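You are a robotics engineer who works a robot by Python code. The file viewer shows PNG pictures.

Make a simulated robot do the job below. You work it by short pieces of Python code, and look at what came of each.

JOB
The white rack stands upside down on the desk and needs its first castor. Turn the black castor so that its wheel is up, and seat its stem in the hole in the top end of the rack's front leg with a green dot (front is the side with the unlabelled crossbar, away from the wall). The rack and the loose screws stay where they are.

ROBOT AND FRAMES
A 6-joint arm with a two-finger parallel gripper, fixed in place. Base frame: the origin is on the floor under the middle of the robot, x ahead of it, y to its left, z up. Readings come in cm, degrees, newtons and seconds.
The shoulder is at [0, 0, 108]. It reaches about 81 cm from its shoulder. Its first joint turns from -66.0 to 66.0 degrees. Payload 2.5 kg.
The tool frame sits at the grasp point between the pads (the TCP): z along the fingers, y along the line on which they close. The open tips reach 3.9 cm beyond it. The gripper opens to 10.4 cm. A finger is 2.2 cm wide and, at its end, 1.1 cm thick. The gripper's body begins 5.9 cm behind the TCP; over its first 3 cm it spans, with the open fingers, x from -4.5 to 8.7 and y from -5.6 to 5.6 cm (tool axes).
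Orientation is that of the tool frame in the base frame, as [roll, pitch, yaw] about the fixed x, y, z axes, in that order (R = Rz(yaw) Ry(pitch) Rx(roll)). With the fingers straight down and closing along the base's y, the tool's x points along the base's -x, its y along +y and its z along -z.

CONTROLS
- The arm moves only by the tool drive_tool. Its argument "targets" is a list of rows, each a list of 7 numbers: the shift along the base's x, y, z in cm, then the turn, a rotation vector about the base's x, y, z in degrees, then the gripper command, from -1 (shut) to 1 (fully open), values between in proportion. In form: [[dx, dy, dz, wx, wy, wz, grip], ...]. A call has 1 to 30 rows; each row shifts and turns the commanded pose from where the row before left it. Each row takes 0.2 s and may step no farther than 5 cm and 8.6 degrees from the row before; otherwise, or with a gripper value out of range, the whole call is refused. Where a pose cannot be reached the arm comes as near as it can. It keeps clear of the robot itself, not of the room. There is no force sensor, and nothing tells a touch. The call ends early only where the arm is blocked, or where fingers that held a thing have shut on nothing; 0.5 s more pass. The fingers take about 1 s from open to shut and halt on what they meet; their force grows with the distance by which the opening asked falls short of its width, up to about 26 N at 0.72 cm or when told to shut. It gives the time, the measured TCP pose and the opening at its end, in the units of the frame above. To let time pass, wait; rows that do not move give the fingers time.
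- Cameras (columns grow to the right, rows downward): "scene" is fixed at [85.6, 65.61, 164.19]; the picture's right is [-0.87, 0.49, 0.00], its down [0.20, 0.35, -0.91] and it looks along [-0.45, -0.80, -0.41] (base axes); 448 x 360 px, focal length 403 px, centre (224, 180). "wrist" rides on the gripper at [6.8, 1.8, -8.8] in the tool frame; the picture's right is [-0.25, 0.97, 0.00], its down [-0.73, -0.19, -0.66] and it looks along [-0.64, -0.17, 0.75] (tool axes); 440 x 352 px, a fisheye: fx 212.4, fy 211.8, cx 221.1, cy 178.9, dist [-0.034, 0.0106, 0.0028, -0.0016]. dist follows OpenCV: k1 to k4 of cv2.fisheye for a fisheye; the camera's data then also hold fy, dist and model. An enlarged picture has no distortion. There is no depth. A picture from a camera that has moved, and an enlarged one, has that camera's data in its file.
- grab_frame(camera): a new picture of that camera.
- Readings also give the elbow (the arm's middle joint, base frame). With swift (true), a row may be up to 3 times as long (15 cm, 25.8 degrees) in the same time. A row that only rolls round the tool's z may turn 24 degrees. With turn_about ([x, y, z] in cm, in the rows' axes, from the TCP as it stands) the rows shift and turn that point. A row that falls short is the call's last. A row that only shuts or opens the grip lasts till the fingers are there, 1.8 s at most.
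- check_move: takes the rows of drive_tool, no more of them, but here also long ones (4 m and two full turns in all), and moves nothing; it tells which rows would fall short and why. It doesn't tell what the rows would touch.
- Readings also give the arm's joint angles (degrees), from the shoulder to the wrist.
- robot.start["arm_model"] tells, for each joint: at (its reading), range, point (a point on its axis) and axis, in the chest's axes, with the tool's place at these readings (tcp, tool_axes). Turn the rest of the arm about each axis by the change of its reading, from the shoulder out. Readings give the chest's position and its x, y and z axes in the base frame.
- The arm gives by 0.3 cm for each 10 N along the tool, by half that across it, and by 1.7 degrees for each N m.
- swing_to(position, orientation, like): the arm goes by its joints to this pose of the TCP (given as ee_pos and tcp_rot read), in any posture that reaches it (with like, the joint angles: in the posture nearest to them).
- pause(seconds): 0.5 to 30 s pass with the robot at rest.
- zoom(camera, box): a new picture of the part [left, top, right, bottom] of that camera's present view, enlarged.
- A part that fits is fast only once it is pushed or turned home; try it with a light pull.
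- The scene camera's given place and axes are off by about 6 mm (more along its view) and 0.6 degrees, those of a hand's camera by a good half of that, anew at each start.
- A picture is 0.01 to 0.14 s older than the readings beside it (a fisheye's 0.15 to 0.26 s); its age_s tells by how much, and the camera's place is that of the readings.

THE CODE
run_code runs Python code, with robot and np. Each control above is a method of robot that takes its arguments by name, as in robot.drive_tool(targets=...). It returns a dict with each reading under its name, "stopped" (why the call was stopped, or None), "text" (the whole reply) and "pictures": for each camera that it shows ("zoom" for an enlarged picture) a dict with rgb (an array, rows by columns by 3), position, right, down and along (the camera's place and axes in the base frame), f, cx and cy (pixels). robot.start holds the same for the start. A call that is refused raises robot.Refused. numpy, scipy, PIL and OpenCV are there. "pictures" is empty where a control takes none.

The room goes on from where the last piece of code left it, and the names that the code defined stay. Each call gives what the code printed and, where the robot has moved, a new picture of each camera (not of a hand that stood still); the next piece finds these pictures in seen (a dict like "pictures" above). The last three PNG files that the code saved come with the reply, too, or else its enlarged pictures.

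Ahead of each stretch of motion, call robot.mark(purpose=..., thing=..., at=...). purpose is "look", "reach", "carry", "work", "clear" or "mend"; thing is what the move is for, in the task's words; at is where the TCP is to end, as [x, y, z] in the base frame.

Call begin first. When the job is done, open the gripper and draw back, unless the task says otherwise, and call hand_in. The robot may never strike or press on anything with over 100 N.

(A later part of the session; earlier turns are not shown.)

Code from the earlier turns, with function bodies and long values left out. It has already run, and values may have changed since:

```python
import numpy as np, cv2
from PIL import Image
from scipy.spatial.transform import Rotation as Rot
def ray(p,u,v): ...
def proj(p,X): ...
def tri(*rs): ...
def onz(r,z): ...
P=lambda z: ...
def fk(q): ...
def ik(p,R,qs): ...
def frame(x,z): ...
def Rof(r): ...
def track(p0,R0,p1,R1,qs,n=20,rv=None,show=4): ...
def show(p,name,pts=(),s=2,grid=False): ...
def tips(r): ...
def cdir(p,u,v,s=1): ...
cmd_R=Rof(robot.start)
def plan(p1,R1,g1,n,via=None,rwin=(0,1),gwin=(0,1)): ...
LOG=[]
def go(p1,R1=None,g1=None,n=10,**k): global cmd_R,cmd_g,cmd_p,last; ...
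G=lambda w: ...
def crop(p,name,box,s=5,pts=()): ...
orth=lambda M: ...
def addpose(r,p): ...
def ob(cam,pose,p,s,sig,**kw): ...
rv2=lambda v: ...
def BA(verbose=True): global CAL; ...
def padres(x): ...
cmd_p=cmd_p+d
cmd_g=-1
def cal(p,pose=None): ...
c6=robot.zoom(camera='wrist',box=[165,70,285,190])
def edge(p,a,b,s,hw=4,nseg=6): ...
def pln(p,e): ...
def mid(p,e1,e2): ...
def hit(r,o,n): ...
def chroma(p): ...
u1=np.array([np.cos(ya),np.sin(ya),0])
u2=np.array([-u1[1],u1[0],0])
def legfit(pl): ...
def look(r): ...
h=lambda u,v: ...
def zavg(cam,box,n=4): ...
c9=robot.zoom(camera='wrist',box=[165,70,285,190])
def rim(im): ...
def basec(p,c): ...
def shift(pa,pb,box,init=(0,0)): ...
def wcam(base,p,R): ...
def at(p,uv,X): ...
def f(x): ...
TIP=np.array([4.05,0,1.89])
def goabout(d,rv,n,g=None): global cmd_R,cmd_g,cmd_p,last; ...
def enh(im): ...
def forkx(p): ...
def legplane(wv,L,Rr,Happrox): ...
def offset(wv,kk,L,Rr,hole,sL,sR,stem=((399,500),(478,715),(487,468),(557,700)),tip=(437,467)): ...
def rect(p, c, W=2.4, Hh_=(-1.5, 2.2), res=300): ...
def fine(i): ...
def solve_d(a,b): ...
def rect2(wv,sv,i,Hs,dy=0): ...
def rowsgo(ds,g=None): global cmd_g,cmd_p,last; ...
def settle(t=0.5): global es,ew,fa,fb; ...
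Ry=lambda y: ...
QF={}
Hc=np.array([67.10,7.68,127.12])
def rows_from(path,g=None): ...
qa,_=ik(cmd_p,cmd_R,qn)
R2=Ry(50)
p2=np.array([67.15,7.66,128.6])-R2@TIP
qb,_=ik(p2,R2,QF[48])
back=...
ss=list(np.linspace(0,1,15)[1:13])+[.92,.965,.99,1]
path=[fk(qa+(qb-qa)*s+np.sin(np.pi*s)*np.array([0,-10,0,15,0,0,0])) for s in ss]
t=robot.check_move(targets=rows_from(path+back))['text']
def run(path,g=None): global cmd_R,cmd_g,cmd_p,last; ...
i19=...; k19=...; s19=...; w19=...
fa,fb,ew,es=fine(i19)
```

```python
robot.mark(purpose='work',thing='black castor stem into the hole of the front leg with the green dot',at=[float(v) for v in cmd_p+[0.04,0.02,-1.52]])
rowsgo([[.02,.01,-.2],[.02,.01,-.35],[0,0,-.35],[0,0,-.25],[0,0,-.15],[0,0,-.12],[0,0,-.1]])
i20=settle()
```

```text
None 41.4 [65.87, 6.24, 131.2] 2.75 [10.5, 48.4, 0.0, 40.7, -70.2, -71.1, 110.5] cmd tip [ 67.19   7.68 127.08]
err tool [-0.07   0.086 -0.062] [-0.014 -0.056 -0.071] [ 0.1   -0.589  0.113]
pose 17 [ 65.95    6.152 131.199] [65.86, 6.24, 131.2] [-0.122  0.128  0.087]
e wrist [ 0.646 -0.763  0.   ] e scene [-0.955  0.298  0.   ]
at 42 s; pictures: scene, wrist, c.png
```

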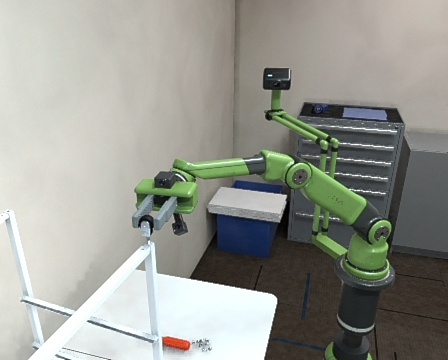

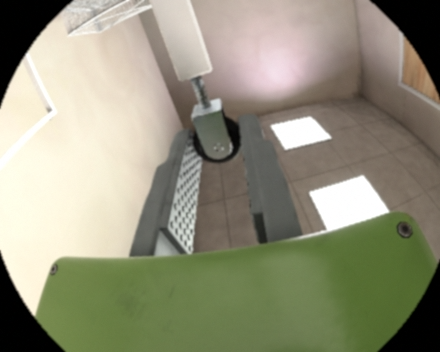

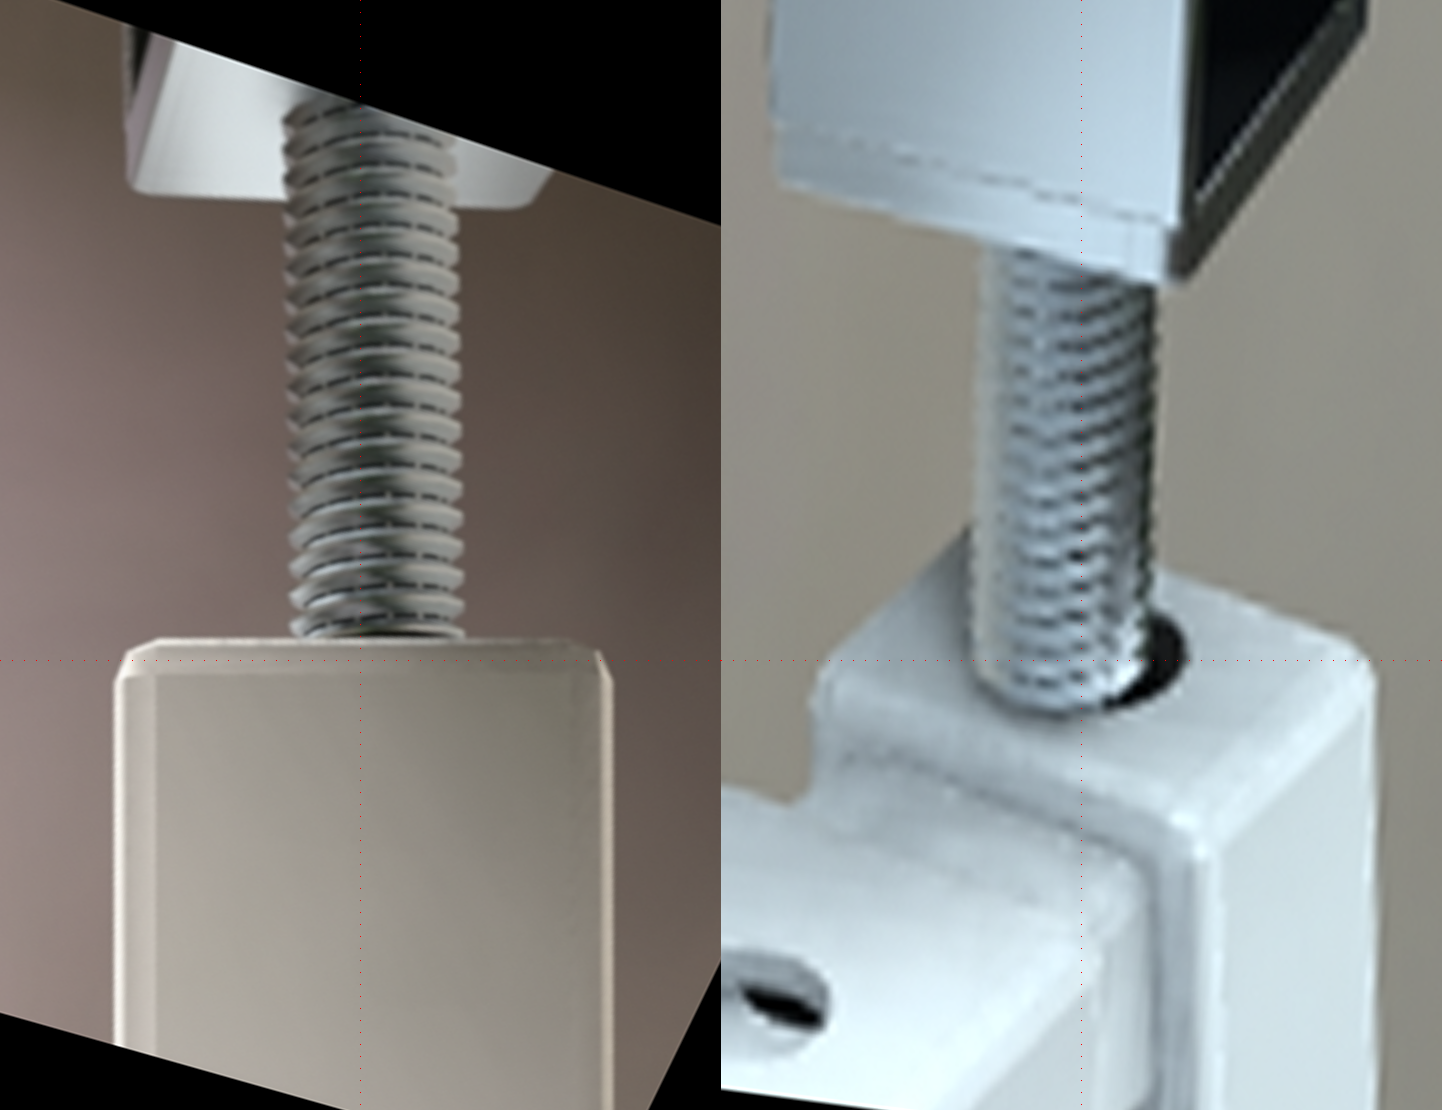

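```python
rowsgo([[0,0,.28],[-.09,-.06,0],[0,0,0],[0,0,-.28]])
i21=settle()
```

```text
None 43.0 [65.94, 6.11, 131.19] 2.75 [10.7, 48.3, 0.0, 40.9, -70.5, -71.3, 110.7] cmd tip [ 67.1    7.62 127.08]
err tool [-0.06  -0.082 -0.012] [ 0.122 -0.168 -0.143] [ 0.2   -0.144  0.138]
pose 18 [ 65.915   6.009 130.949] [65.95, 6.12, 131.19] [-0.064 -0.09   0.064]
e wrist [ 0.646 -0.763  0.   ] e scene [-0.955  0.298  0.   ]
at 44 s; pictures: scene, wrist, c.png
```

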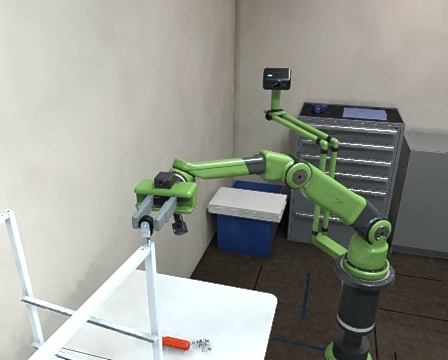

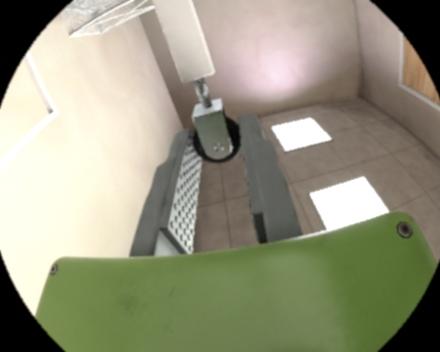

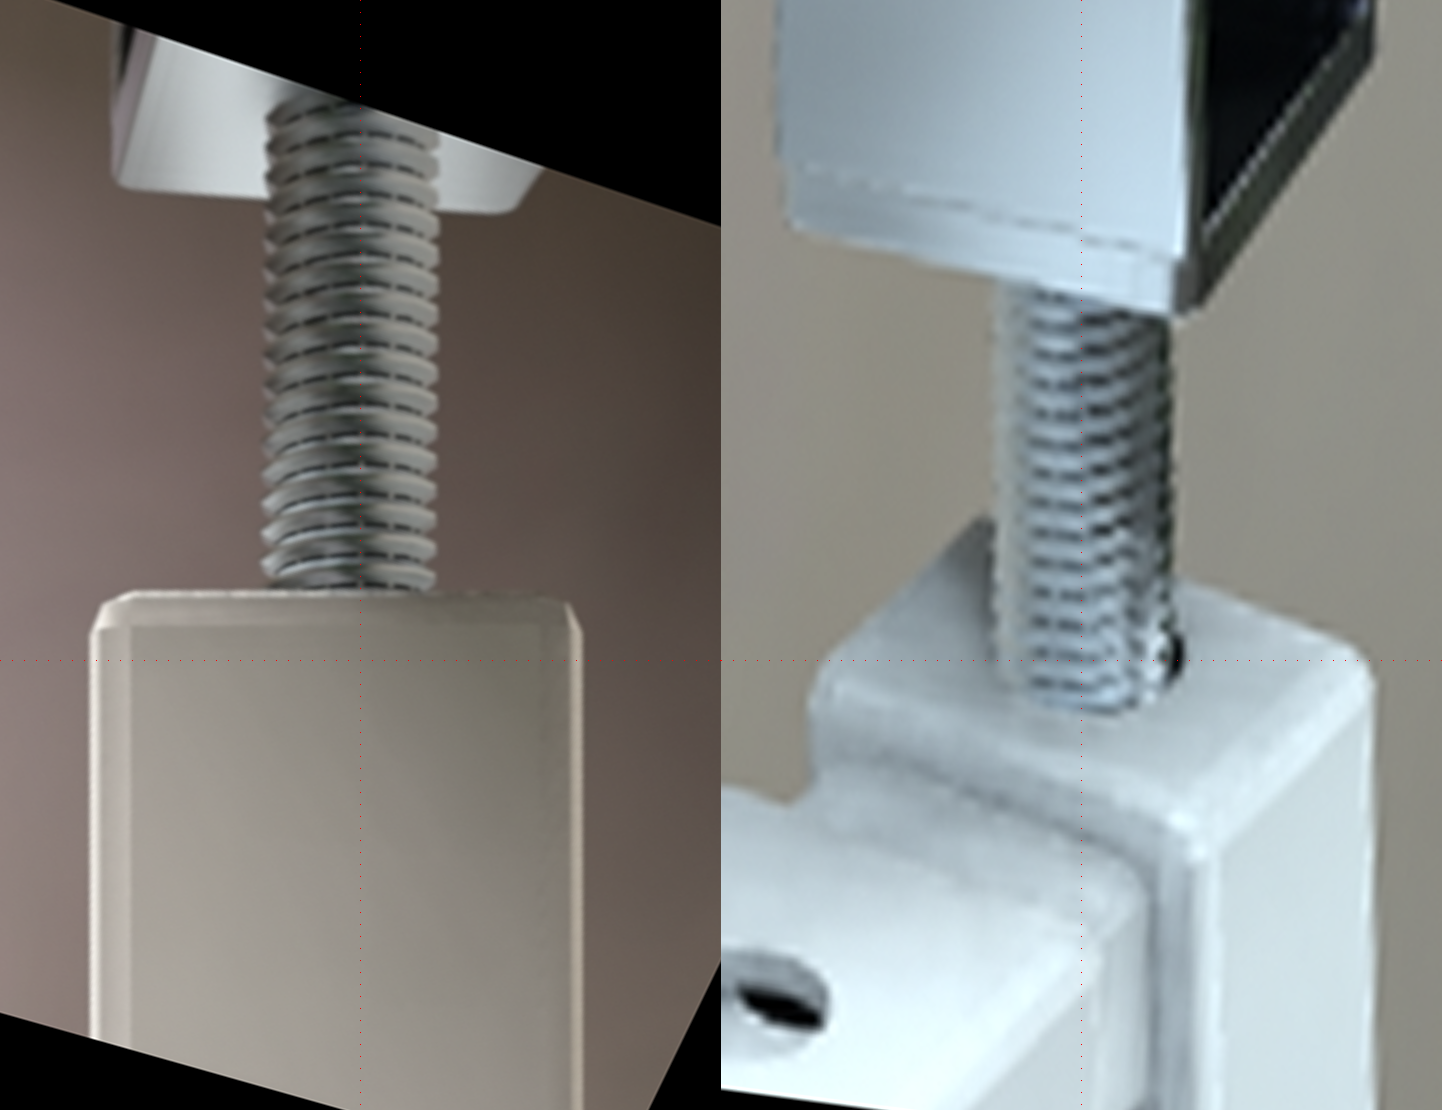

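```python
YS=np.arange(54,-43.5,-.5);q=QF[54];QQ=[]
for y in YS:
    q,e=ik(np.array([67.12,7.62,126.9])-Ry(y)@TIP,Ry(y),q);QQ.append(q)
QQ=np.array(QQ);SL=np.r_[0,np.cumsum(np.linalg.norm(np.diff(QQ,axis=0)*[1.5,1.5,0,1.2,.6,1,.6],axis=1))]
def yaws(y0,y1,n,ease=.15):
    s0,s1=np.interp([-y0,-y1],-YS,SL);t=(np.arange(n)+.5)/n;v=np.minimum(1,np.minimum(t,1-t)/ease+.15);s=np.cumsum(v)/v.sum()
    return np.interp(s0+(s1-s0)*s,SL,YS)
def tipxy(y): 
    s=(50-y)/90;return np.array([67.08+.05*s,7.64-.02*s])
ys=yaws(50,-38,28);print(ys.round(1))
path=[(np.r_[tipxy(y),z]-Ry(y)@TIP,Ry(y)) for y,z in [(50,127.0),(50,126.93)]+[(y,126.93) for y in ys]]
robot.mark(purpose='work',thing='black castor stem into the hole of the front leg with the green dot',at=[float(v) for v in path[-1][0]])
run(path);i22=settle()
```

```text
[ 49.3  47.7  45.3  41.7  37.7  33.4  28.8  24.3  20.   16.3  13.3  10.6
   8.3   6.1   3.9   1.5  -1.3  -4.6  -8.5 -12.9 -17.4 -21.9 -26.2 -30.1
 -33.5 -35.9 -37.3 -38. ]
None 49.9 [65.55, 8.78, 130.95] 2.75 [-23.8, 49.5, 0.0, 38.7, 111.1, -73.0, -71.7] cmd tip [ 67.129   7.62  126.93 ]
err tool [ 0.03  -0.058 -0.068] [ 0.054 -0.082  0.003] [ 0.1   -0.173 -0.1  ]
pose 19 [ 65.588   8.804 130.924] [65.55, 8.78, 130.95] [-0.119  0.054 -0.021]
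e wrist [-0.741 -0.671  0.   ] e scene [-0.955  0.298  0.   ]
at 50 s; pictures: scene, wrist, c.png
```

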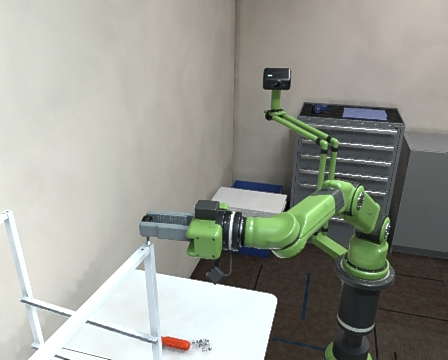

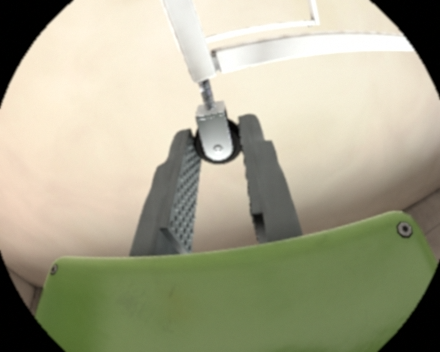

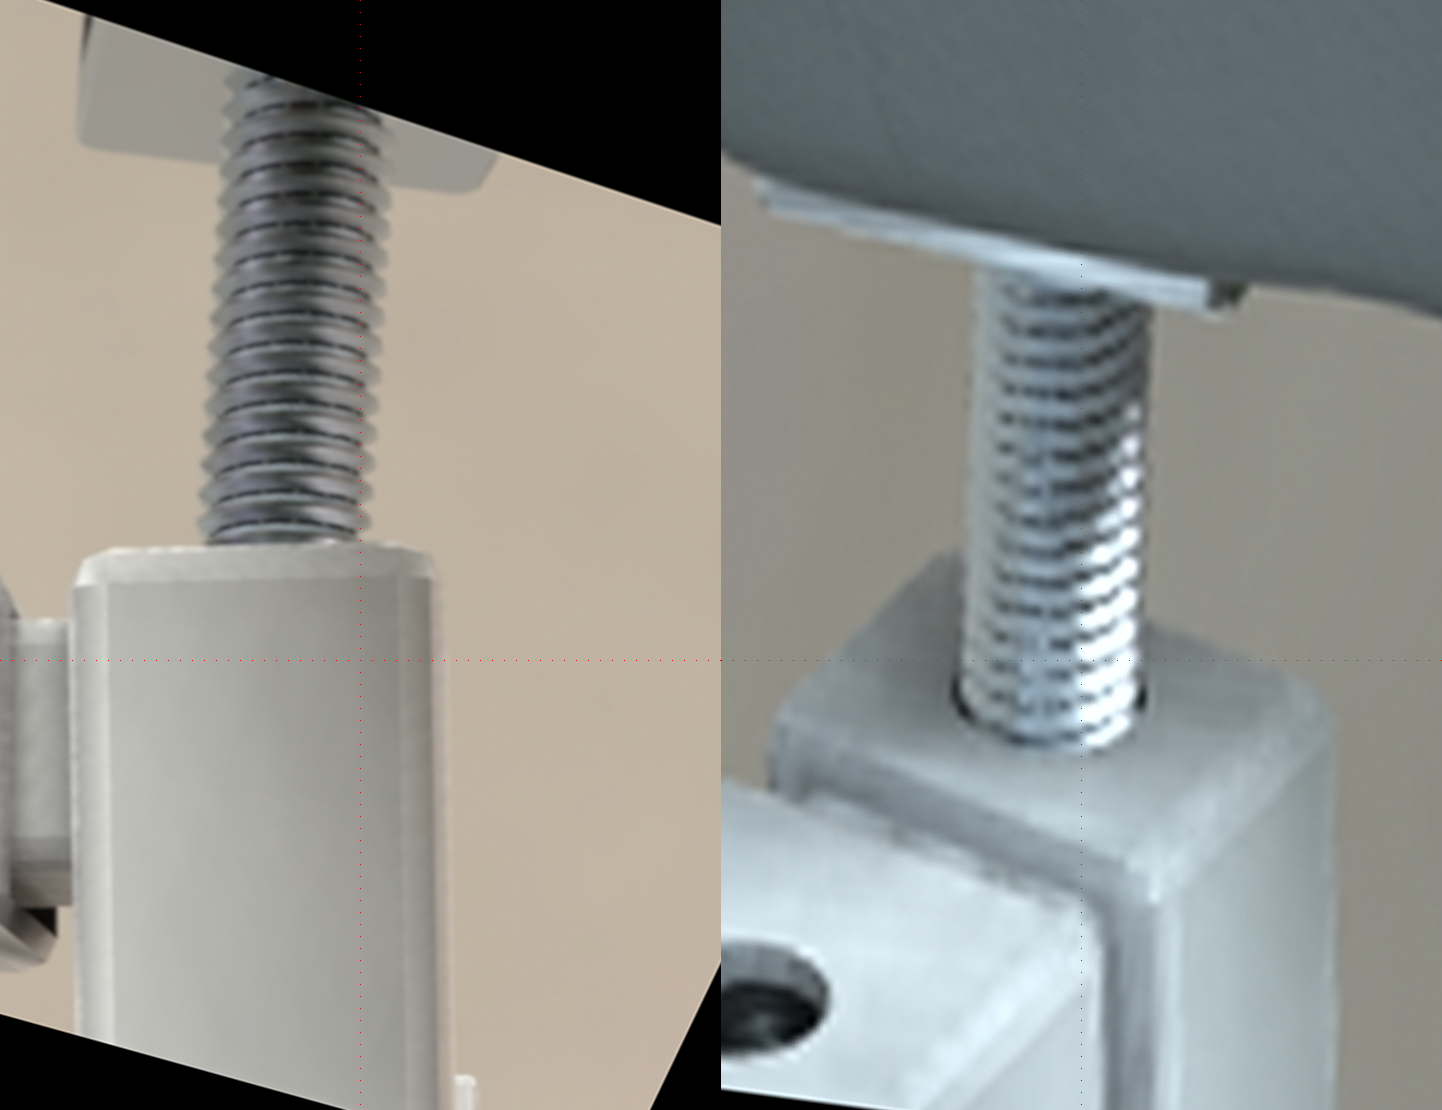

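```python
c22=robot.zoom(camera='wrist',box=[165,70,285,190])
print('axle',shift(P(c9),P(c22),(172,284,216,326)))
Image.fromarray(np.hstack([P(c9)['rgb'],P(c22)['rgb']])).resize((1760,880),Image.BICUBIC).save('a.png')
s22=zavg('scene',[115,200,190,260]);show(s22,'b.png',s=3)
ze3=zavg('scene',[0,190,75,250]);show(ze3,'c.png')
```

```text
axle (array([1.744, 2.07 ], dtype=float32), 0.937)
at 50 s; pictures: a.png, b.png, c.png
```

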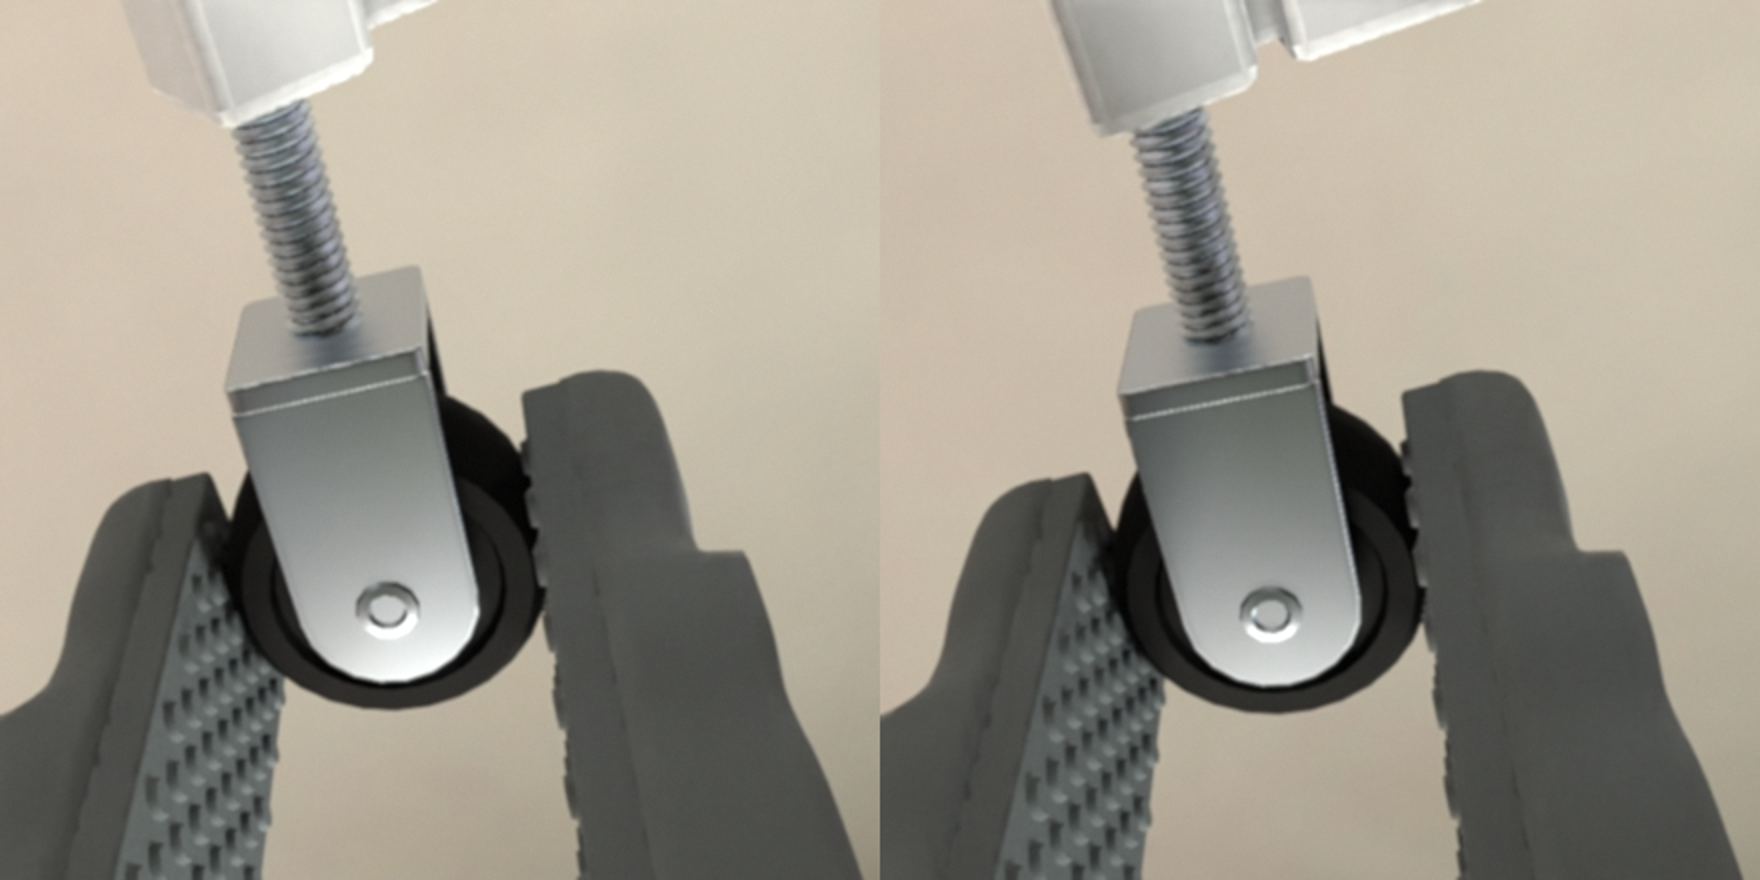

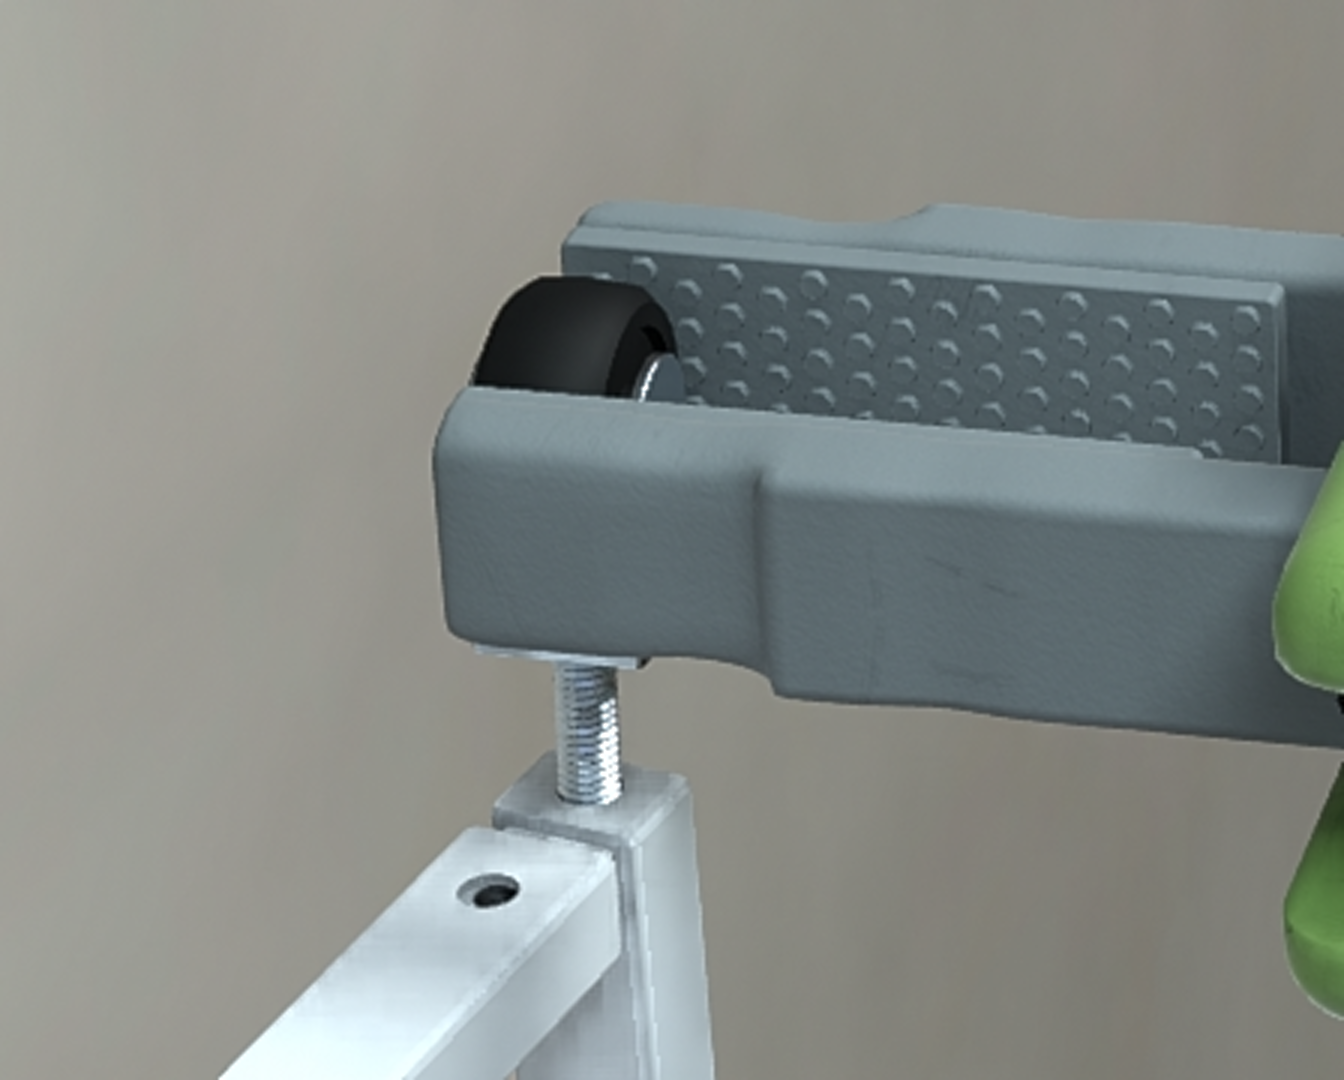

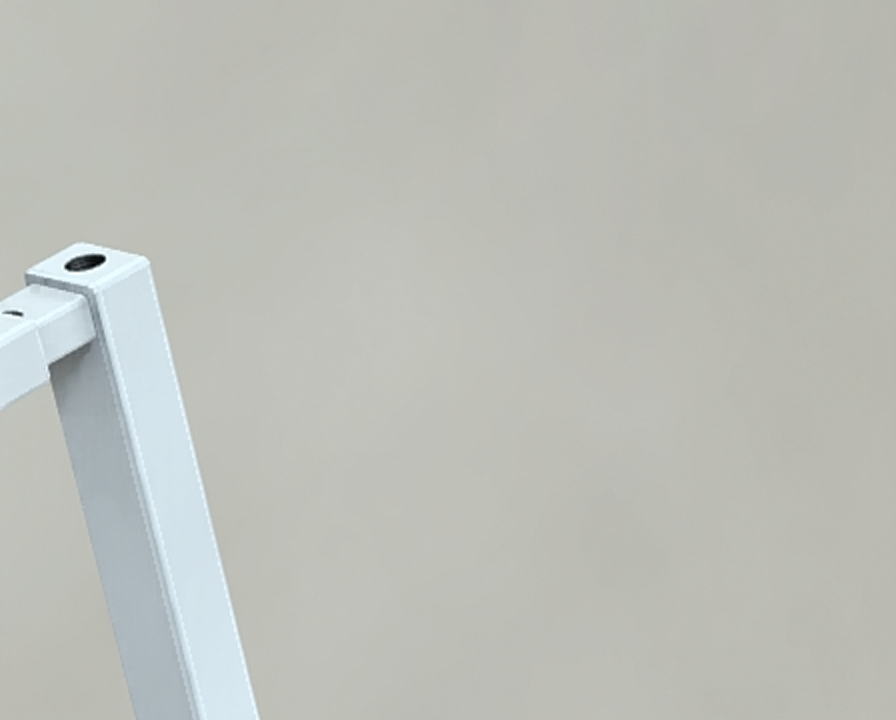

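```python
d=0.15*cmd_R[:,1]
robot.mark(purpose='work',thing='black castor (light pull)',at=[float(v) for v in cmd_p+d+[0,0,.17]])
rowsgo([d/2,d/2+[0,0,.06],[0,0,.11]])
i23=settle()
```

```text
None 51.5 [65.62, 8.87, 131.15] 2.75 [-23.8, 50.1, 0.0, 37.3, 111.6, -72.9, -72.7] cmd tip [ 67.221   7.739 127.1  ]
err tool [ 0.    -0.094 -0.068] [ 0.164 -0.065  0.073] [ 0.2 -0.  -0. ]
pose 20 [ 65.796   8.928 131.101] [65.63, 8.84, 131.17] [-0.184  0.014  0.244]
e wrist [-0.742 -0.67   0.   ] e scene [-0.955  0.298  0.   ]
at 52 s; pictures: scene, wrist, c.png
```

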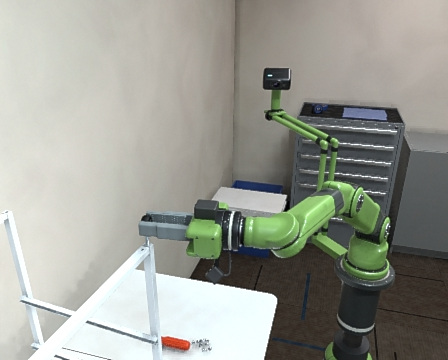

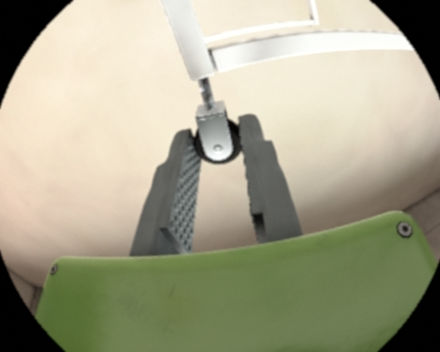

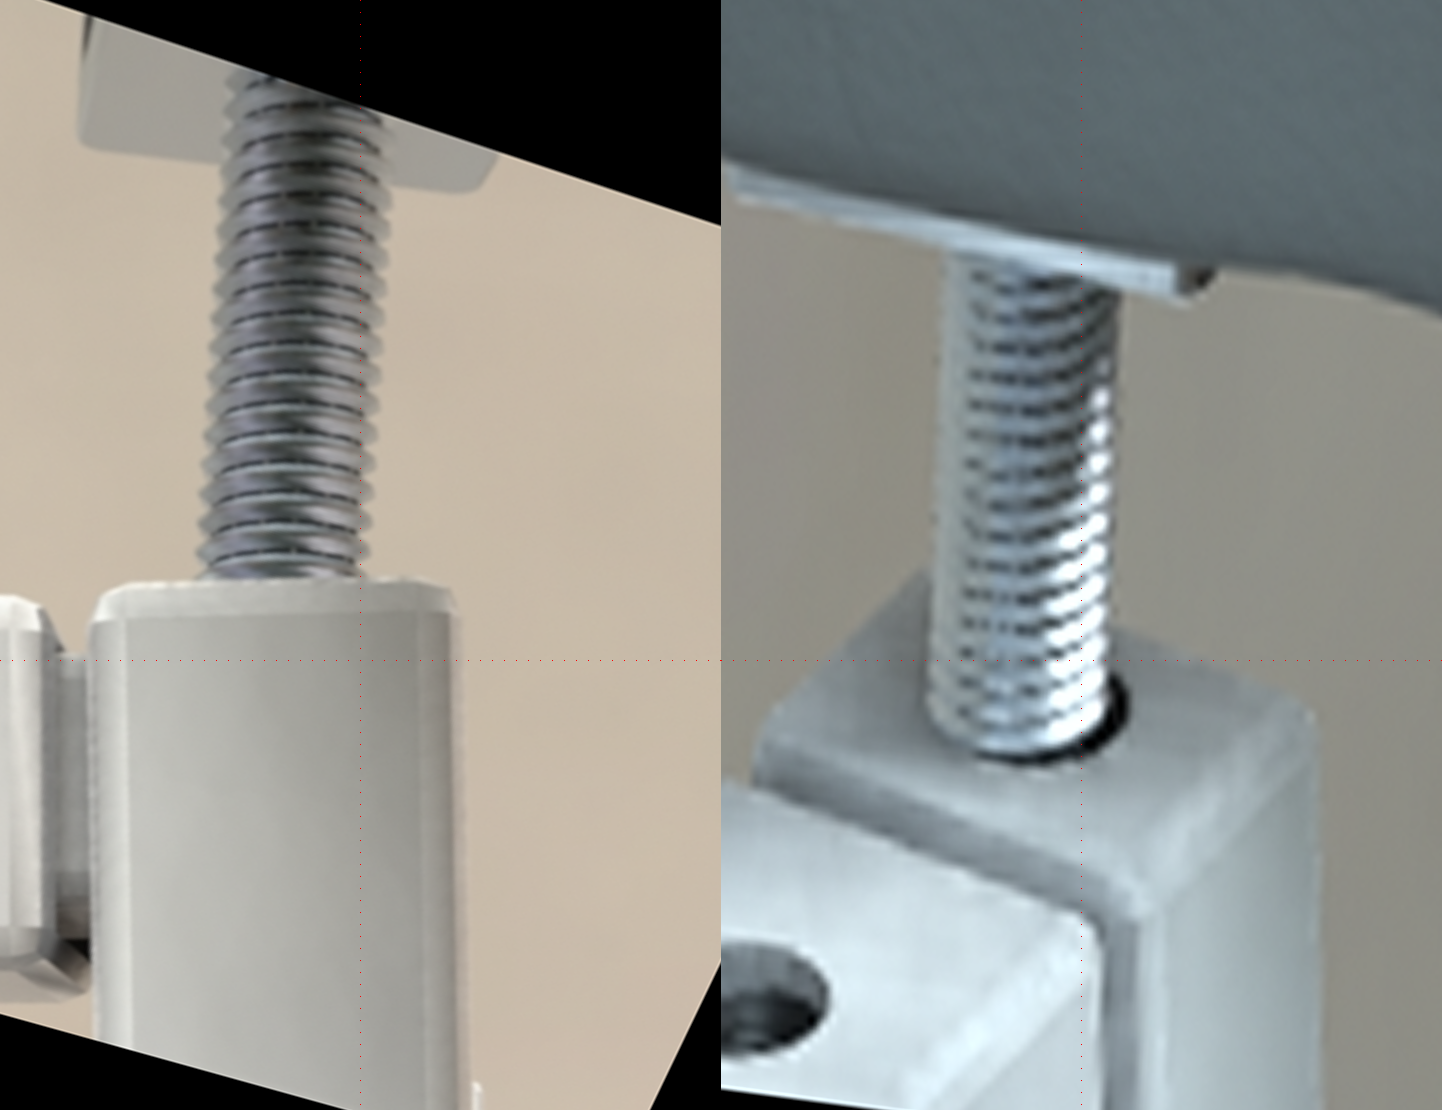

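```python
c23=robot.zoom(camera='wrist',box=[165,70,285,190])
print('axle',shift(P(c22),P(c23),(172,284,216,326)),'stem',shift(P(c22),P(c23),(120,80,185,130)))
fa23=fa.copy()
d=-0.3*u1+0.03*u2
robot.mark(purpose='work',thing='black castor stem into the hole of the front leg with the green dot',at=[float(v) for v in cmd_p+d+[0,0,-.13]])
rowsgo([[0,0,-.13],d/3,d/3,d/3])
i24=settle()
c24=robot.zoom(camera='wrist',box=[165,70,285,190])
print('axle',shift(P(c22),P(c24),(172,284,216,326)),'stem',shift(P(c22),P(c24),(120,80,185,130)))
```

```text
axle (array([0.006, 0.009], dtype=float32), 0.999) stem (array([-0.113, -0.021], dtype=float32), 0.994)
None 53.0 [65.59, 8.8, 130.97] 2.75 [-23.8, 49.1, 0.0, 39.6, 110.7, -72.9, -71.2] cmd tip [ 66.973   7.567 126.97 ]
err tool [0.05  0.12  0.041] [ 0.109 -0.01   0.043] [ 0.    -0.193 -0.053]
pose 21 [ 65.507   8.688 130.947] [65.59, 8.8, 130.97] [-0.107  0.066  0.141]
e wrist [-0.742 -0.671  0.   ] e scene [-0.955  0.298  0.   ]
axle (array([ 0.007, -0.023], dtype=float32), 0.999) stem (array([ 8.935, -1.576], dtype=float32), 0.968)
at 54 s; pictures: scene, wrist, c.png
```

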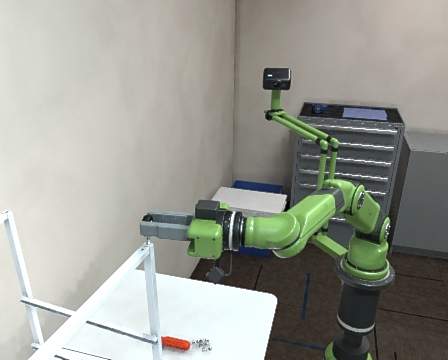

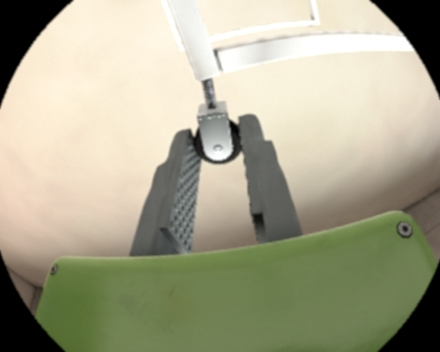

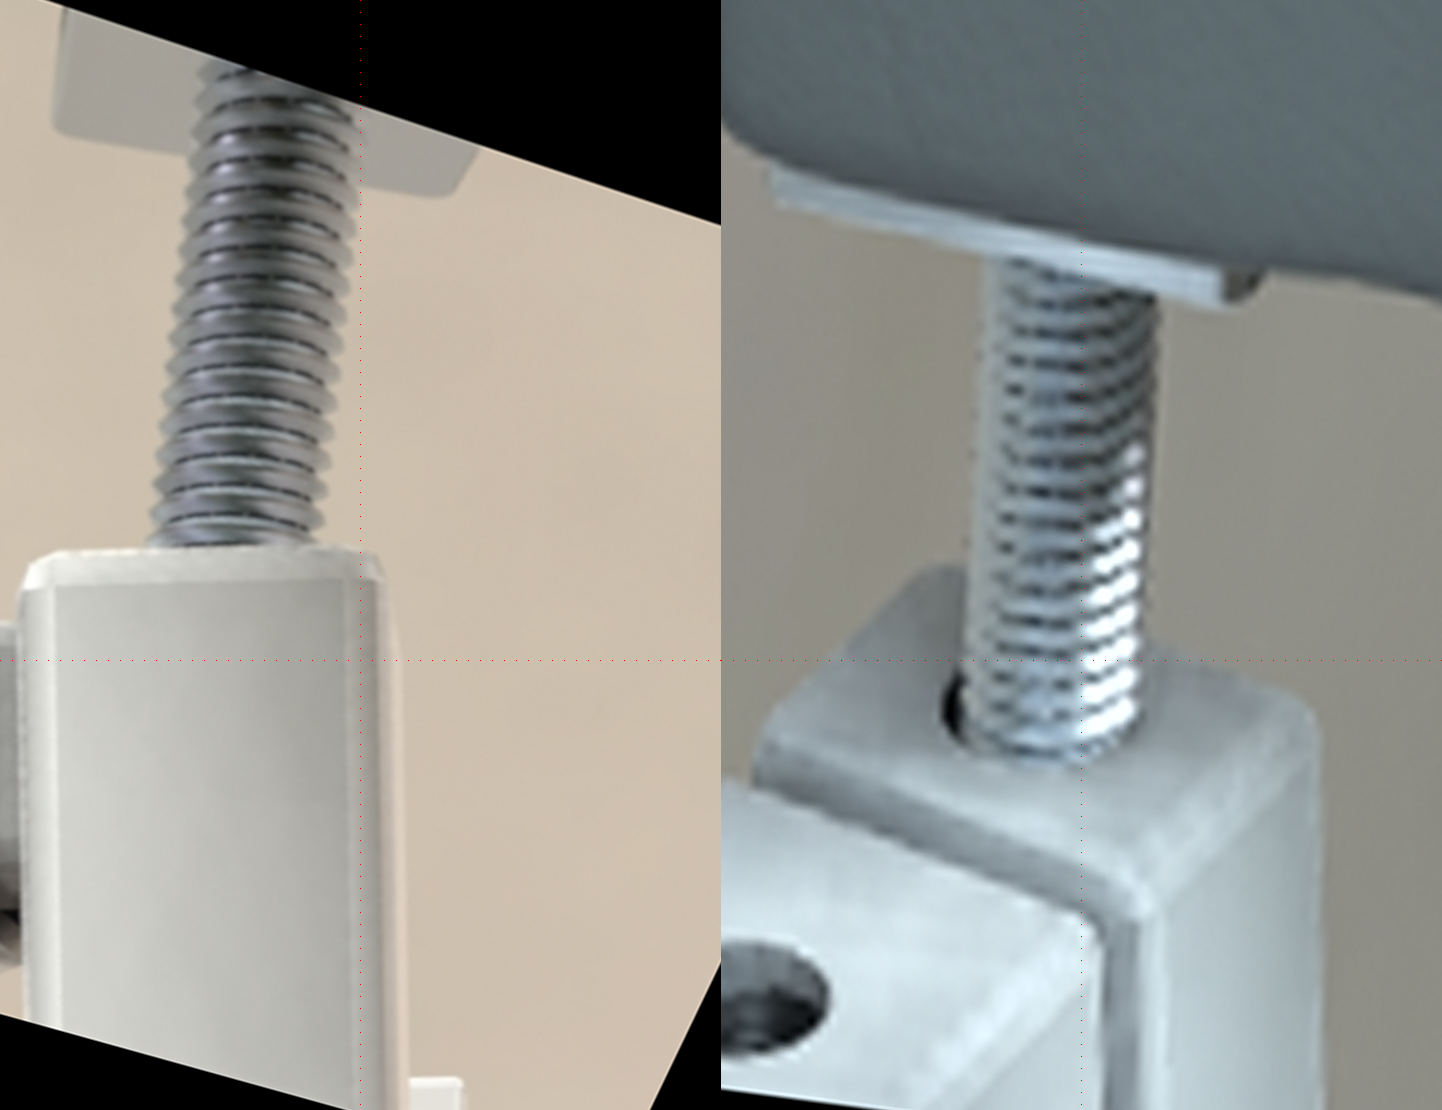

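```python
Hc=np.array([67.33,7.875,127.12]);T0=cmd_p+cmd_R@TIP
pts=[(T0+[.15,.13,0],-38),(np.array([67.28,7.84,127.05]),-38),(np.array([67.3,7.85,127.5]),-38),(np.array([67.3,7.85,128.2]),-38)]
ys=yaws(-38,45,20)
for i,y in enumerate(ys):
    s=(i+1)/20;pts.append((np.array([67.3+.025*s,7.85-.05*s,128.2+1.7*np.sin(np.pi*s)]),y))
pts+=[(np.array([67.325,7.8,127.7]),45),(np.array([67.325,7.8,127.35]),45)]
path=[(T-Ry(y)@TIP,Ry(y)) for T,y in pts]
robot.mark(purpose='work',thing='black castor (lift clear to press it home again)',at=[float(v) for v in path[-1][0]])
run(path);i25=settle(1.5)
```

```text
None 59.2 [66.01, 6.49, 131.34] 2.75 [9.1, 43.9, 0.0, 48.8, -70.9, -63.4, 103.9] cmd tip [ 67.325   7.8   127.35 ]
err tool [0.06  0.004 0.034] [ 0.146 -0.06   0.03 ] [0.    0.019 0.098]
pose 22 [ 65.965   6.341 131.211] [66.0, 6.48, 131.32] [-0.083 -0.005  0.196]
e wrist [ 0.577 -0.817  0.   ] e scene [-0.955  0.295  0.   ]
at 61 s; pictures: scene, wrist, c.png
```

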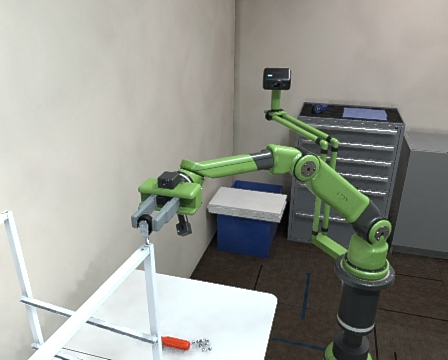

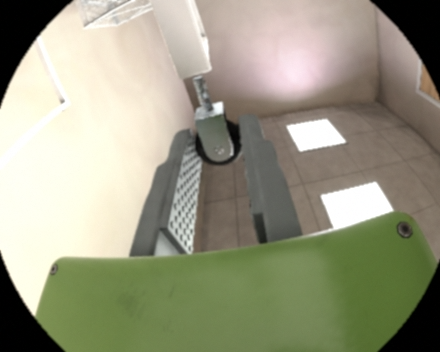

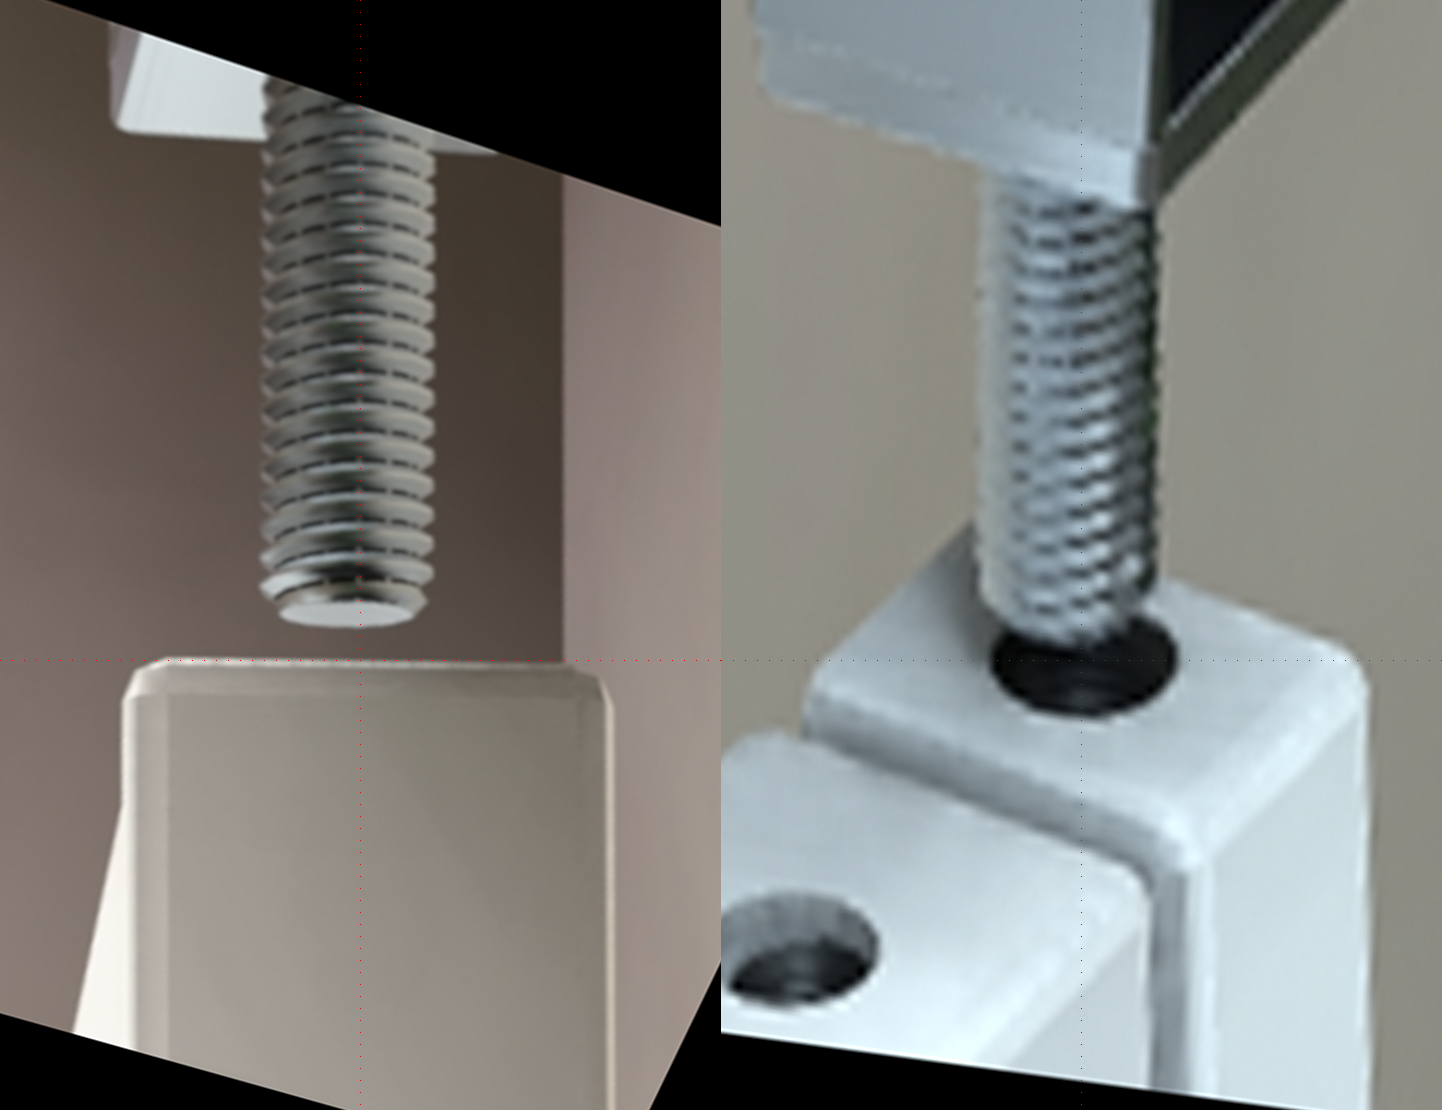

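```python
c25=zavg('wrist',[165,70,285,190])
Image.fromarray(np.hstack([P(c6)['rgb'],c25['rgb']])).resize((1760,880),Image.BICUBIC).save('a.png')
s25=zavg('scene',[115,200,190,260]);Image.fromarray(np.hstack([s19['rgb'][:,60:340],s25['rgb'][:,60:340]])).resize((1680,1080),Image.BICUBIC).save('b.png')
```

```text
at 61 s; pictures: a.png, b.png
```

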